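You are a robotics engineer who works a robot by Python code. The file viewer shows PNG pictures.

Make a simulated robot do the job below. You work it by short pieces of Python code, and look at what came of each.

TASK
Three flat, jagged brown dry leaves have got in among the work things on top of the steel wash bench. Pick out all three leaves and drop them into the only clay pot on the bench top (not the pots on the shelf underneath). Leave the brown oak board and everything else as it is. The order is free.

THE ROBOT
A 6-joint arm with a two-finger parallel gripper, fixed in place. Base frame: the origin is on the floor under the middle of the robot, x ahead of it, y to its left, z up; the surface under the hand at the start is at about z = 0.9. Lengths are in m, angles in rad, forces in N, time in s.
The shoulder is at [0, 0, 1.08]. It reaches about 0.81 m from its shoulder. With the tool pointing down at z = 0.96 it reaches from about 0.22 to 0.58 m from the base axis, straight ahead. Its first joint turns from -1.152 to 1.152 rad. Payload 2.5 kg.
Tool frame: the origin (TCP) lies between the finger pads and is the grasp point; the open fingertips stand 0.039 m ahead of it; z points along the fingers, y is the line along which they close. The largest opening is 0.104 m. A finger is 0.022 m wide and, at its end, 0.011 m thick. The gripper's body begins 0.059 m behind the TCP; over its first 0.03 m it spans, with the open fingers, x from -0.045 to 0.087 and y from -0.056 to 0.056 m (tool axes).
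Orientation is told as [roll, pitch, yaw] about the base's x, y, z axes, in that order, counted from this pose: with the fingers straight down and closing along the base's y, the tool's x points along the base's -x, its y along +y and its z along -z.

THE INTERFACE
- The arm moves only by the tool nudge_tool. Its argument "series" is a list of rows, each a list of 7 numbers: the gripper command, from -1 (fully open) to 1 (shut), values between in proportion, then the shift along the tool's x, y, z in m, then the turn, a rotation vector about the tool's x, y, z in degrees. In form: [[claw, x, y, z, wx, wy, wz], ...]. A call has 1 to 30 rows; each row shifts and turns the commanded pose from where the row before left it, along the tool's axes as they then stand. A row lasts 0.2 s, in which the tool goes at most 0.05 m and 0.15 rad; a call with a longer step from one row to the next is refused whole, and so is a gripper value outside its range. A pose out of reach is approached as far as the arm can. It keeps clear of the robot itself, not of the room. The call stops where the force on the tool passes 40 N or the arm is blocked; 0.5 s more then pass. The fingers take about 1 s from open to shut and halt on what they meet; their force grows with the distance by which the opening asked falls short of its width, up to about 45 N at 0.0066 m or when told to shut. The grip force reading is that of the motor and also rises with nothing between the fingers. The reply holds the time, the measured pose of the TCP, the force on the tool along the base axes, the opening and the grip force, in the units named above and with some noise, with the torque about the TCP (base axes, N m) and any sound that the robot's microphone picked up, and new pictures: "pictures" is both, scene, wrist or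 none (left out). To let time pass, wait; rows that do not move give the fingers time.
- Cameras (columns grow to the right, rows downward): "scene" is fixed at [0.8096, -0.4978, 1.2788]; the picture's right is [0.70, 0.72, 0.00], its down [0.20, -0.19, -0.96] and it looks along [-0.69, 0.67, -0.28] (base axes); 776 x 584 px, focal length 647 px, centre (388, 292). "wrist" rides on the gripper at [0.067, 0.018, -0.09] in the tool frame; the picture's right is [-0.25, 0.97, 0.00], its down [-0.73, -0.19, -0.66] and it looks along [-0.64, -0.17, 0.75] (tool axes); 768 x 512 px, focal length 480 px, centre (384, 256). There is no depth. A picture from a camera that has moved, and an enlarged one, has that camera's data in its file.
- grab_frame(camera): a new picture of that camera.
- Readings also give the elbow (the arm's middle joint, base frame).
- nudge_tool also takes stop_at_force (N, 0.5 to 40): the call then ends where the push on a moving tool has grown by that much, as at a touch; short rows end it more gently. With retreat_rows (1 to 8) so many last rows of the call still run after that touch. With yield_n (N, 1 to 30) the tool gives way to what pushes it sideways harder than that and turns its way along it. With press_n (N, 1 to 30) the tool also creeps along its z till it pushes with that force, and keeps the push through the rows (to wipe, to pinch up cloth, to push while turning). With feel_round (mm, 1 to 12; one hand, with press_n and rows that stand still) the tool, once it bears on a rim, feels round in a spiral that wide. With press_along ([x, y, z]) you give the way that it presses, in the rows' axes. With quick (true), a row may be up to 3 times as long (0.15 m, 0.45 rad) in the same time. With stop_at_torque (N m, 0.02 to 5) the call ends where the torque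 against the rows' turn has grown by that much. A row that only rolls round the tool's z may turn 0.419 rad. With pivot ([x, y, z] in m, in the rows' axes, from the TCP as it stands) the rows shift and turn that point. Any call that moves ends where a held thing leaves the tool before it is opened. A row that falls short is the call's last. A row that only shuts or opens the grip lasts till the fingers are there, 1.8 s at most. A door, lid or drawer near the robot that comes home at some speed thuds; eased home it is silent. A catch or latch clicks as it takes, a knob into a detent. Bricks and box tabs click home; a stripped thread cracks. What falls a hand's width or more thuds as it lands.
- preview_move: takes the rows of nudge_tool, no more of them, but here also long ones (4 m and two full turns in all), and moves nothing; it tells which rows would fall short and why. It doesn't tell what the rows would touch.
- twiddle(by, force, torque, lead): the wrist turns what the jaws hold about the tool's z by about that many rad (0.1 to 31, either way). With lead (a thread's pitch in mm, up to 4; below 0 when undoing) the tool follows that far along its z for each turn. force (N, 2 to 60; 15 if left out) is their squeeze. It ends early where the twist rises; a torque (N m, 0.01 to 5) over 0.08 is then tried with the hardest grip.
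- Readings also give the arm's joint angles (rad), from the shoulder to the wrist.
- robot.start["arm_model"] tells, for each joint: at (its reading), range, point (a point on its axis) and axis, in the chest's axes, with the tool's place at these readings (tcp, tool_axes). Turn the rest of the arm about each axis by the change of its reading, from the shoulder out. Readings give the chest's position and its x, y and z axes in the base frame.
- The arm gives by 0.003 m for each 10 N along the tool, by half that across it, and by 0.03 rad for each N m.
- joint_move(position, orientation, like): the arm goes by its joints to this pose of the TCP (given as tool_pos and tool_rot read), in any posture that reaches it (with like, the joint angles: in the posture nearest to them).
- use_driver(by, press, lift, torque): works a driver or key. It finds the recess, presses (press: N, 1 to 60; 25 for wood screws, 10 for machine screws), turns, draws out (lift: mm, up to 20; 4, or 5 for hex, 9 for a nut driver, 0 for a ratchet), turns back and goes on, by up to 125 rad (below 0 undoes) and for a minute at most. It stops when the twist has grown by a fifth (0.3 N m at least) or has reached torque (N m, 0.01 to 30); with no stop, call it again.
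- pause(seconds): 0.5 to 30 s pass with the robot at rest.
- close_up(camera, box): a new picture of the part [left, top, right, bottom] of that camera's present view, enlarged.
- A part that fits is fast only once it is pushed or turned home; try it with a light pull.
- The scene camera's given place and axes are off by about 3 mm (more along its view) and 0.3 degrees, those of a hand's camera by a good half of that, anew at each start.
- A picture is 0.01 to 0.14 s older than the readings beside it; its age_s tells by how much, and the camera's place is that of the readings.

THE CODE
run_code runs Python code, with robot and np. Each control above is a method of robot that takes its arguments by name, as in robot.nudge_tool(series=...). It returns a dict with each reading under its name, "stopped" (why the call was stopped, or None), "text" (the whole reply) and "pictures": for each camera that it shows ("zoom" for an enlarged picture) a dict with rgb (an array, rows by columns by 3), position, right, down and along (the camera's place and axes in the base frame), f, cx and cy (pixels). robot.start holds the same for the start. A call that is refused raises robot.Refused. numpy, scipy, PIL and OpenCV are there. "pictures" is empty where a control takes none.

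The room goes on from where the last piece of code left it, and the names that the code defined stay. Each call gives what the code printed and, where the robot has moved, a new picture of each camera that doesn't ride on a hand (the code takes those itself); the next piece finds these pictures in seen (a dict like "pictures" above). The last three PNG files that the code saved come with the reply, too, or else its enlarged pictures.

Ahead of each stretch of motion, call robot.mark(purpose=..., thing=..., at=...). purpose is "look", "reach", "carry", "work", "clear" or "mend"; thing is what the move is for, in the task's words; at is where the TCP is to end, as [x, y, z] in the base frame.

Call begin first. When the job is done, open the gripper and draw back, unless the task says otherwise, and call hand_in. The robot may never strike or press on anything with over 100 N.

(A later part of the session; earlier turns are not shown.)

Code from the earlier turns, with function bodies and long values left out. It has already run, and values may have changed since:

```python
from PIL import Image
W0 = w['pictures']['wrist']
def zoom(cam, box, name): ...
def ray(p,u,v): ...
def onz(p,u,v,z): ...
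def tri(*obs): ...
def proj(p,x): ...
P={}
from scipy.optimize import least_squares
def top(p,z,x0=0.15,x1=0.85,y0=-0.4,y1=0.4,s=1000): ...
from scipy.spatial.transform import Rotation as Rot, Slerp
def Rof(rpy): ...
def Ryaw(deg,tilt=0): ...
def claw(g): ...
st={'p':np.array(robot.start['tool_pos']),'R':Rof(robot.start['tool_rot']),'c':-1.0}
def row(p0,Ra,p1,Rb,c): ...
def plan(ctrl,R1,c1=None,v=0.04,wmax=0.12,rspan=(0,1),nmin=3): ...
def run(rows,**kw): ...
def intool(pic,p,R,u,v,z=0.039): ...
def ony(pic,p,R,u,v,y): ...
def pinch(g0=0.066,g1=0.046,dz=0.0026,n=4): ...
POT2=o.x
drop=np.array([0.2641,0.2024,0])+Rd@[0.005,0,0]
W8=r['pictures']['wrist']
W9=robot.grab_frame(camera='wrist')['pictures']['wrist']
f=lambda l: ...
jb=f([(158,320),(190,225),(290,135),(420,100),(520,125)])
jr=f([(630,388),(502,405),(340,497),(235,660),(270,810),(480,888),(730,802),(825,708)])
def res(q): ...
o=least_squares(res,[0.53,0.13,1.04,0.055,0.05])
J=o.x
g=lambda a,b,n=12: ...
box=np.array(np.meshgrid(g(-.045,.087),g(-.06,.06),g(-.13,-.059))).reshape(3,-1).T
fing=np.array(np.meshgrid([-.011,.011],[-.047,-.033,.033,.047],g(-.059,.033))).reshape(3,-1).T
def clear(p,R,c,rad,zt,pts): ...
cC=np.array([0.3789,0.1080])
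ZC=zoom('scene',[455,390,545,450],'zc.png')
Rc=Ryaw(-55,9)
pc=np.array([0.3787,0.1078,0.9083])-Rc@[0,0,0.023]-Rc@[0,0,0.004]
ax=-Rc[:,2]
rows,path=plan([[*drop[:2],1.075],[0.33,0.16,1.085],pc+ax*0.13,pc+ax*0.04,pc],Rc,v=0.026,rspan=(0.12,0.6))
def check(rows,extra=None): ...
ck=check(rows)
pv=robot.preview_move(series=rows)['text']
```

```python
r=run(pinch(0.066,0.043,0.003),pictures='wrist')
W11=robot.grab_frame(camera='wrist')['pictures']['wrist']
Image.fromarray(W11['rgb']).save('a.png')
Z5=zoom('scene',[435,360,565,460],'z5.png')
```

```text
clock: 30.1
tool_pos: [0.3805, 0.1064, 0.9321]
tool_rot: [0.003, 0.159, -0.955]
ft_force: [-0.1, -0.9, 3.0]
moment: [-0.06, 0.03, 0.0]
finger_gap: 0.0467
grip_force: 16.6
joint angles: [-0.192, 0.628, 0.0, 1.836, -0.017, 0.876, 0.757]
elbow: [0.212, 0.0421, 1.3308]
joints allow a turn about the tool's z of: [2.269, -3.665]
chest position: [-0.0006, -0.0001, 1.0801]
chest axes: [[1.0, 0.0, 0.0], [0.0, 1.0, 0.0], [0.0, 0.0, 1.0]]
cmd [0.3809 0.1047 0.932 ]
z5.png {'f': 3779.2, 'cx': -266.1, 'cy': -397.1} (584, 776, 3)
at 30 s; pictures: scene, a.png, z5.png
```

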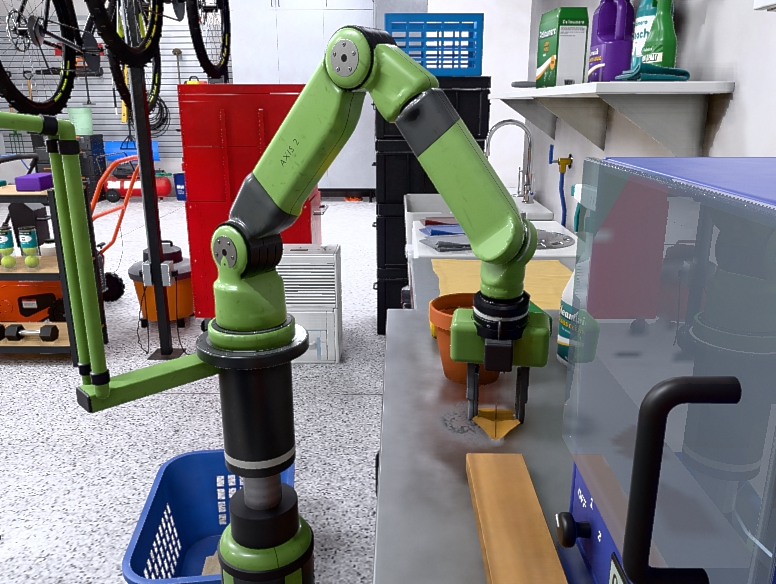

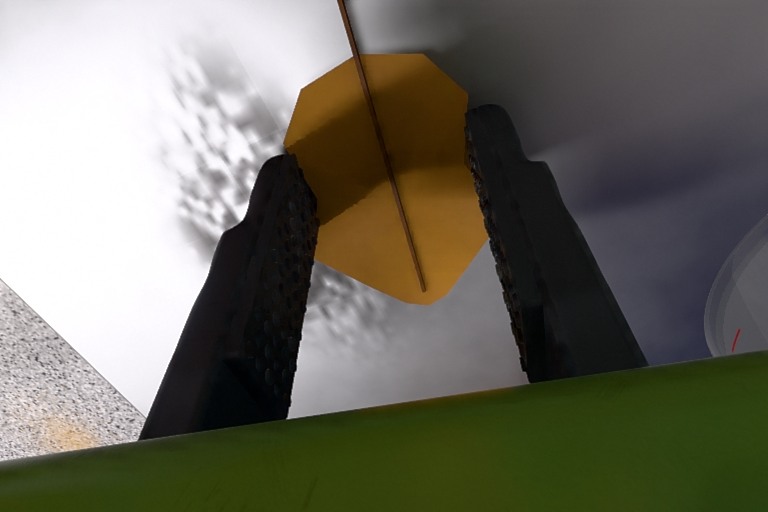

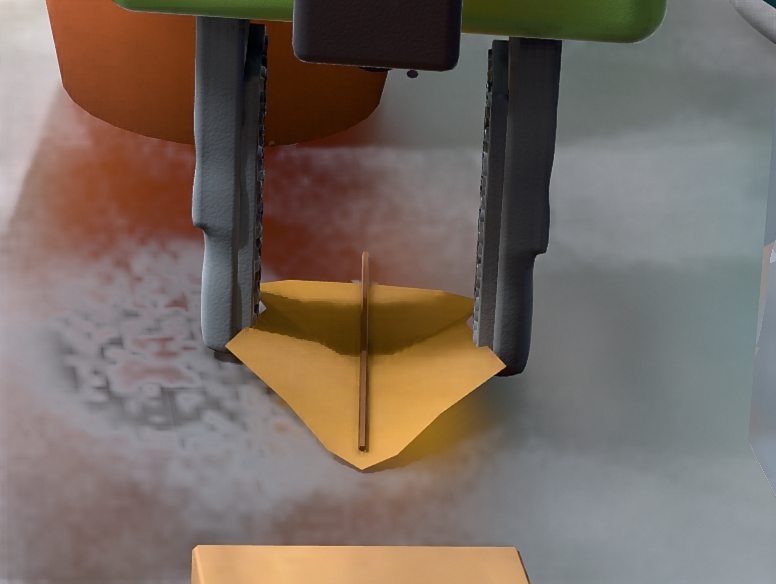

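```python
p=np.array(r['tool_pos']);R=Rof(r['tool_rot'])
leaf=np.array([R.T@(P[k]-p) for k in P if k.startswith('C ')])
mid=R.T@((P['C stem']+P['C tip'])/2-p)
d3=np.array([0.2641,0.2024,0])-Rc@mid+Rc@[0.001,0,0];d3[2]=1.02
rows,path=plan([[*st['p'][:2],1.085],[*d3[:2],1.09],[*d3[:2],1.04],d3],Rc,v=0.027)
ck=check(rows,leaf);print(d3);print(ck);pv=robot.preview_move(series=rows)['text'];print(pv)
if ck[:,3:].min()>0.004 and 'every row' in pv:
    robot.mark(purpose='carry',thing='third dry leaf to the clay pot',at=list(map(float,d3)))
    r=run(rows,pictures='wrist');W12=r['pictures']['wrist']
    Image.fromarray(W12['rgb']).save('a.png')
    Z3=zoom('scene',[400,230,560,390],'z3.png')
```

```text
[0.2631 0.205  1.02  ]
[[0.3808 0.1047 0.9344 0.007  0.0255 0.044 ]
 [0.3808 0.1048 0.9415 0.0108 0.0257 0.0439]
 [0.3805 0.105  0.9534 0.0213 0.026  0.0436]
 [0.3798 0.1056 0.97   0.0373 0.0269 0.0426]
 [0.3781 0.1071 0.9913 0.0583 0.0286 0.0403]
 [0.3744 0.1102 1.0165 0.0822 0.0408 0.0356]
 [0.3684 0.1153 1.0409 0.1051 0.062  0.0284]
 [0.3587 0.1236 1.0631 0.1252 0.085  0.0322]
 [0.344  0.1361 1.0799 0.1387 0.1063 0.0452]
 [0.3254 0.1519 1.0872 0.1423 0.1234 0.0513]
 [0.3059 0.1686 1.0876 0.1388 0.1382 0.0483]
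 [0.2864 0.1852 1.0856 0.1329 0.1537 0.0463]
 [0.2681 0.2007 1.0772 0.1235 0.167  0.0387]
 [0.2631 0.205  1.0581 0.1043 0.1633 0.0212]
 [0.2631 0.205  1.0414 0.0876 0.1571 0.0086]
 [0.2631 0.205  1.0295 0.0757 0.1536 0.0065]
 [0.2631 0.205  1.0224 0.0686 0.1519 0.0065]
 [0.2631 0.205  1.02   0.0662 0.1515 0.0065]]
every row is in reach
clock: 34.1
tool_pos: [0.2631, 0.2047, 1.0188]
tool_rot: [0.004, 0.159, -0.955]
ft_force: [0.0, -0.6, 0.7]
moment: [0.01, 0.02, 0.03]
finger_gap: 0.0467
grip_force: 17.0
joint angles: [-0.564, 0.278, 0.0, 2.044, -0.045, 0.976, 1.115]
elbow: [0.1002, 0.0627, 1.39]
joints allow a turn about the tool's z of: [1.745, -4.014]
chest position: [-0.0006, -0.0001, 1.0801]
chest axes: [[1.0, 0.0, 0.0], [0.0, 1.0, 0.0], [0.0, 0.0, 1.0]]
cmd [0.2631 0.205  1.02  ]
z3.png {'f': 2362.0, 'cx': 52.2, 'cy': 226.3} (584, 776, 3)
at 34 s; pictures: scene, a.png, z3.png
```

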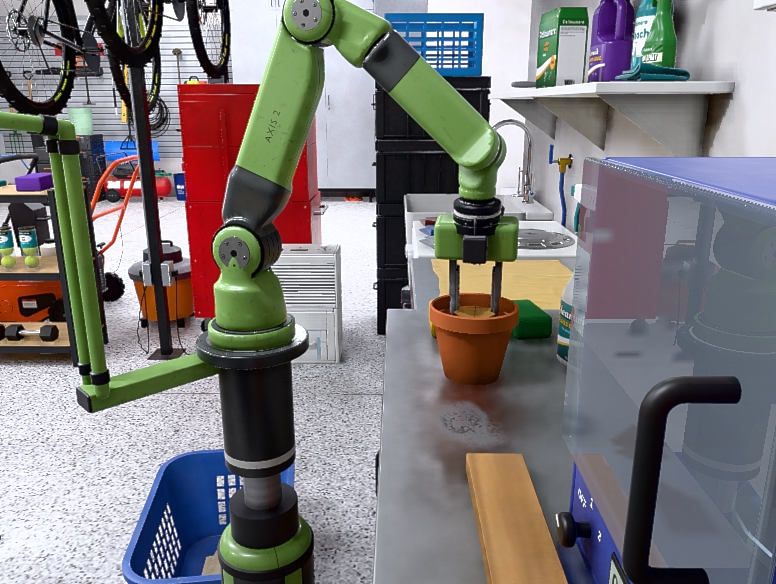

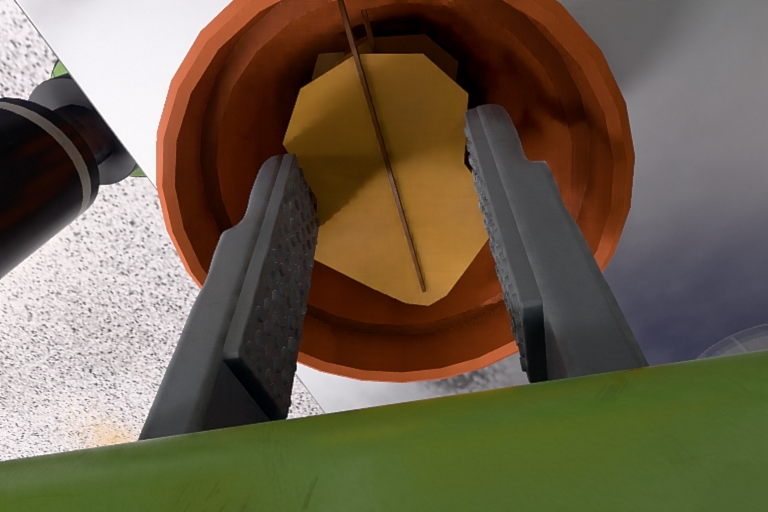

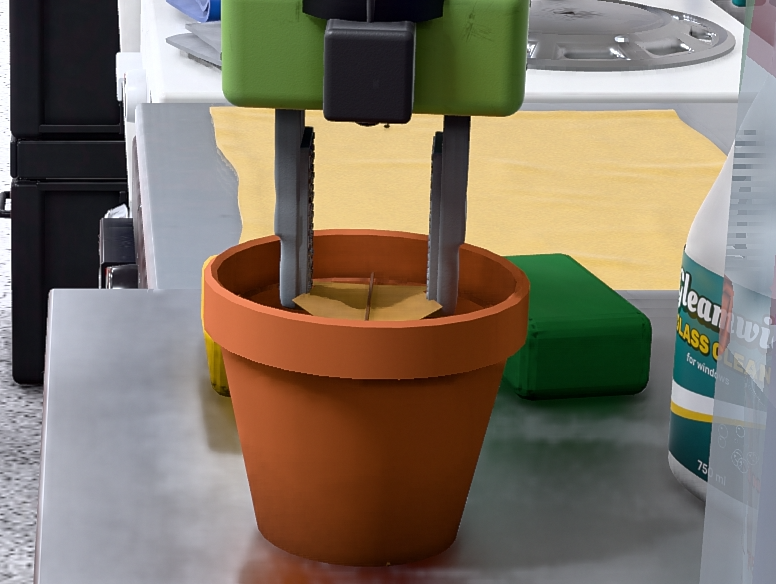

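```python
robot.mark(purpose='clear',thing='third dry leaf',at=list(map(float,d3)))
r=run([[claw(0.066),0,0,0,0,0,0]])
W13=robot.grab_frame(camera='wrist')['pictures']['wrist']
Image.fromarray(W13['rgb']).save('a.png')
Z6=zoom('wrist',[250,0,550,200],'z6.png')
Image.fromarray(Z6['rgb']).point(lambda v:int(255*(v/255)**0.6)).save('z6.png')
```

```text
clock: 34.6
tool_pos: [0.2631, 0.2047, 1.0187]
tool_rot: [0.004, 0.159, -0.955]
ft_force: [-0.2, -0.7, 0.3]
mean force: [0.46, -0.01, -0.1]
moment: [0.01, 0.01, 0.02]
finger_gap: 0.0662
grip_force: 0.1
joint angles: [-0.564, 0.278, 0.0, 2.044, -0.045, 0.976, 1.115]
elbow: [0.1002, 0.0627, 1.39]
joints allow a turn about the tool's z of: [1.745, -4.014]
chest position: [-0.0006, -0.0001, 1.0801]
chest axes: [[1.0, 0.0, 0.0], [0.0, 1.0, 0.0], [0.0, 0.0, 1.0]]
cmd [0.2631 0.205  1.02  ]
z6.png {'f': 1229.8, 'cx': 343.0, 'cy': 655.4} (512, 768, 3)
at 35 s; pictures: scene, a.png, z6.png
```

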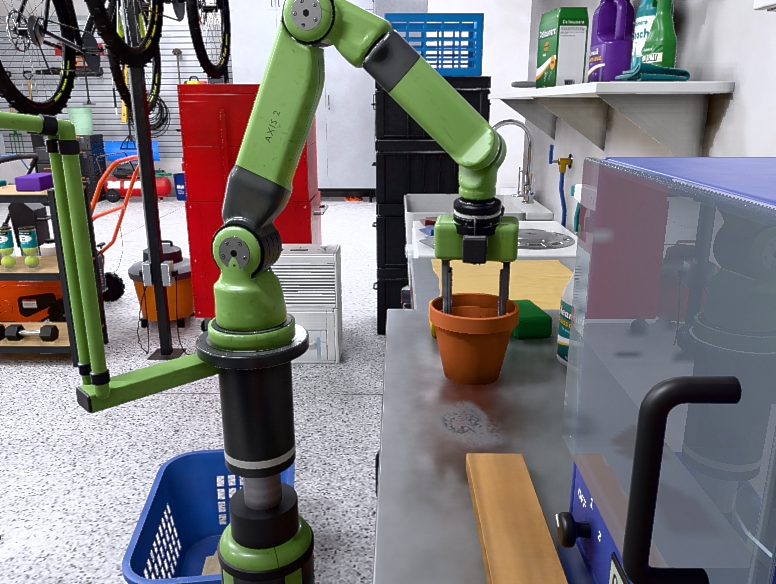

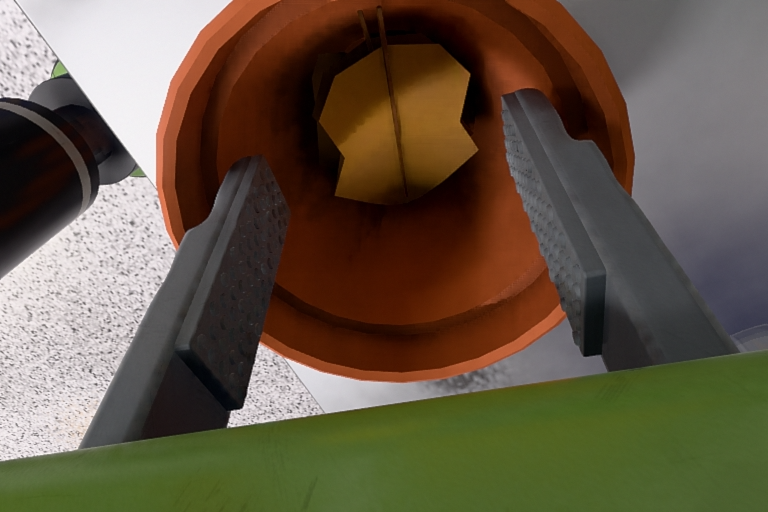

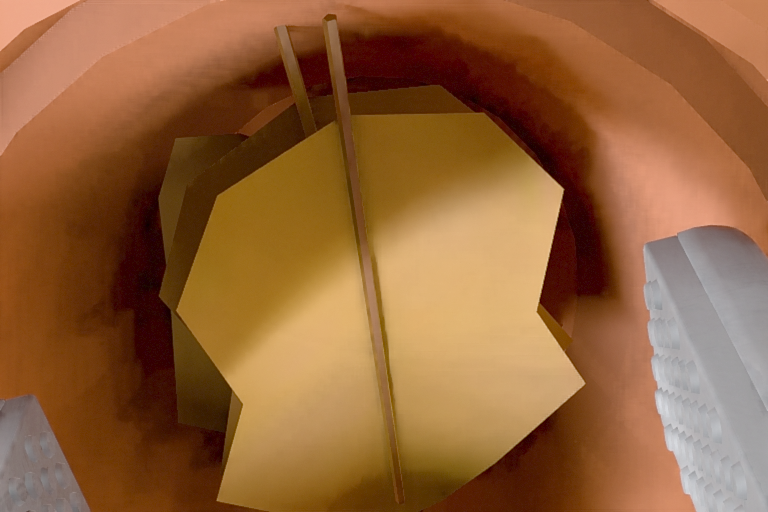

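```python
end=[float(d3[0]),float(d3[1]),1.19]
robot.mark(purpose='clear',thing='clay pot',at=end)
rows,path=plan([end],Rc,-1.0,v=0.03,rspan=(0.35,1.0))
pv=robot.preview_move(series=rows)['text'];print(pv)
if 'every row' in pv: r=run(rows)
W14=robot.grab_frame(camera='wrist')['pictures']['wrist']
Image.fromarray(W14['rgb']).save('a.png')
Z7=zoom('scene',[360,270,600,570],'z7.png')
```

```text
every row is in reach
clock: 36.8
tool_pos: [0.2625, 0.2056, 1.1889]
tool_rot: [0.003, 0.156, -0.955]
ft_force: [0.0, -0.4, 0.2]
moment: [-0.02, 0.01, -0.02]
finger_gap: 0.1025
grip_force: 0.1
joint angles: [-0.569, 0.105, 0.0, 1.602, -0.375, 1.731, 0.972]
elbow: [0.0543, 0.0319, 1.4054]
joints allow a turn about the tool's z of: [1.92, -3.84]
chest position: [-0.0006, -0.0001, 1.0801]
chest axes: [[1.0, 0.0, 0.0], [0.0, 1.0, 0.0], [0.0, 0.0, 1.0]]
cmd [0.2631 0.205  1.19  ]
z7.png {'f': 1259.7, 'cx': 208.9, 'cy': 42.8} (584, 776, 3)
at 37 s; pictures: scene, a.png, z7.png
```

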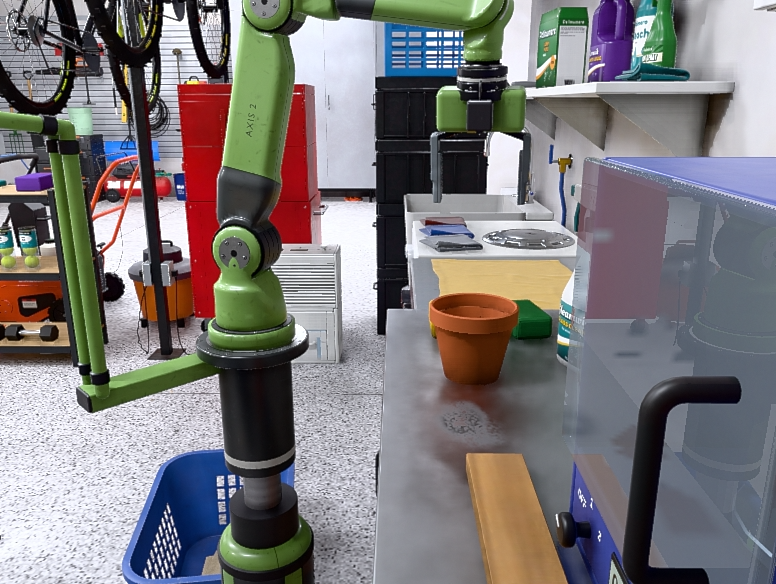

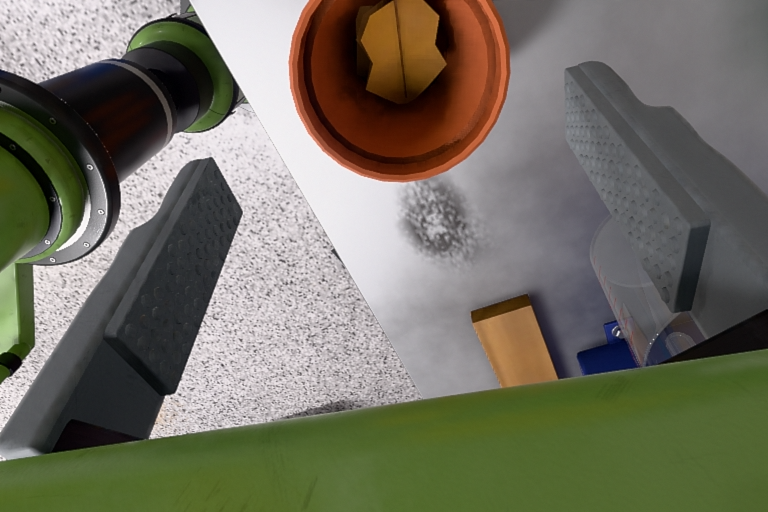

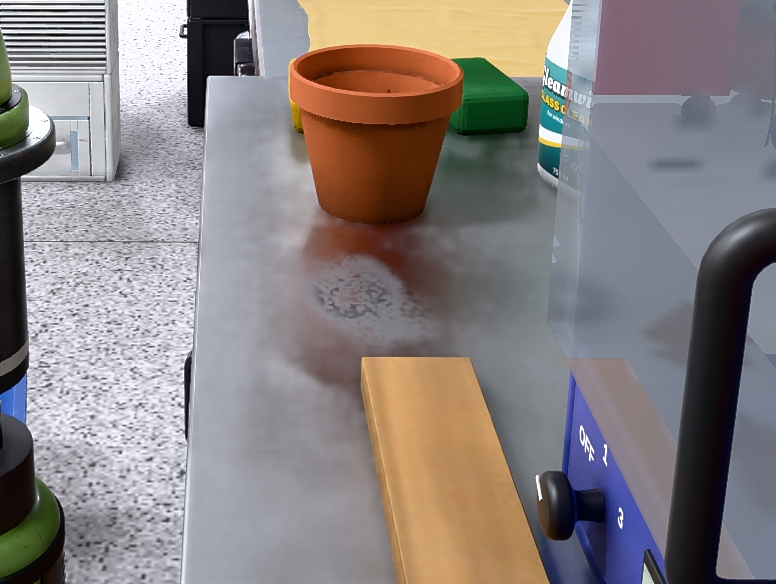

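Request:
hand_in()

```text
Handed in.
```

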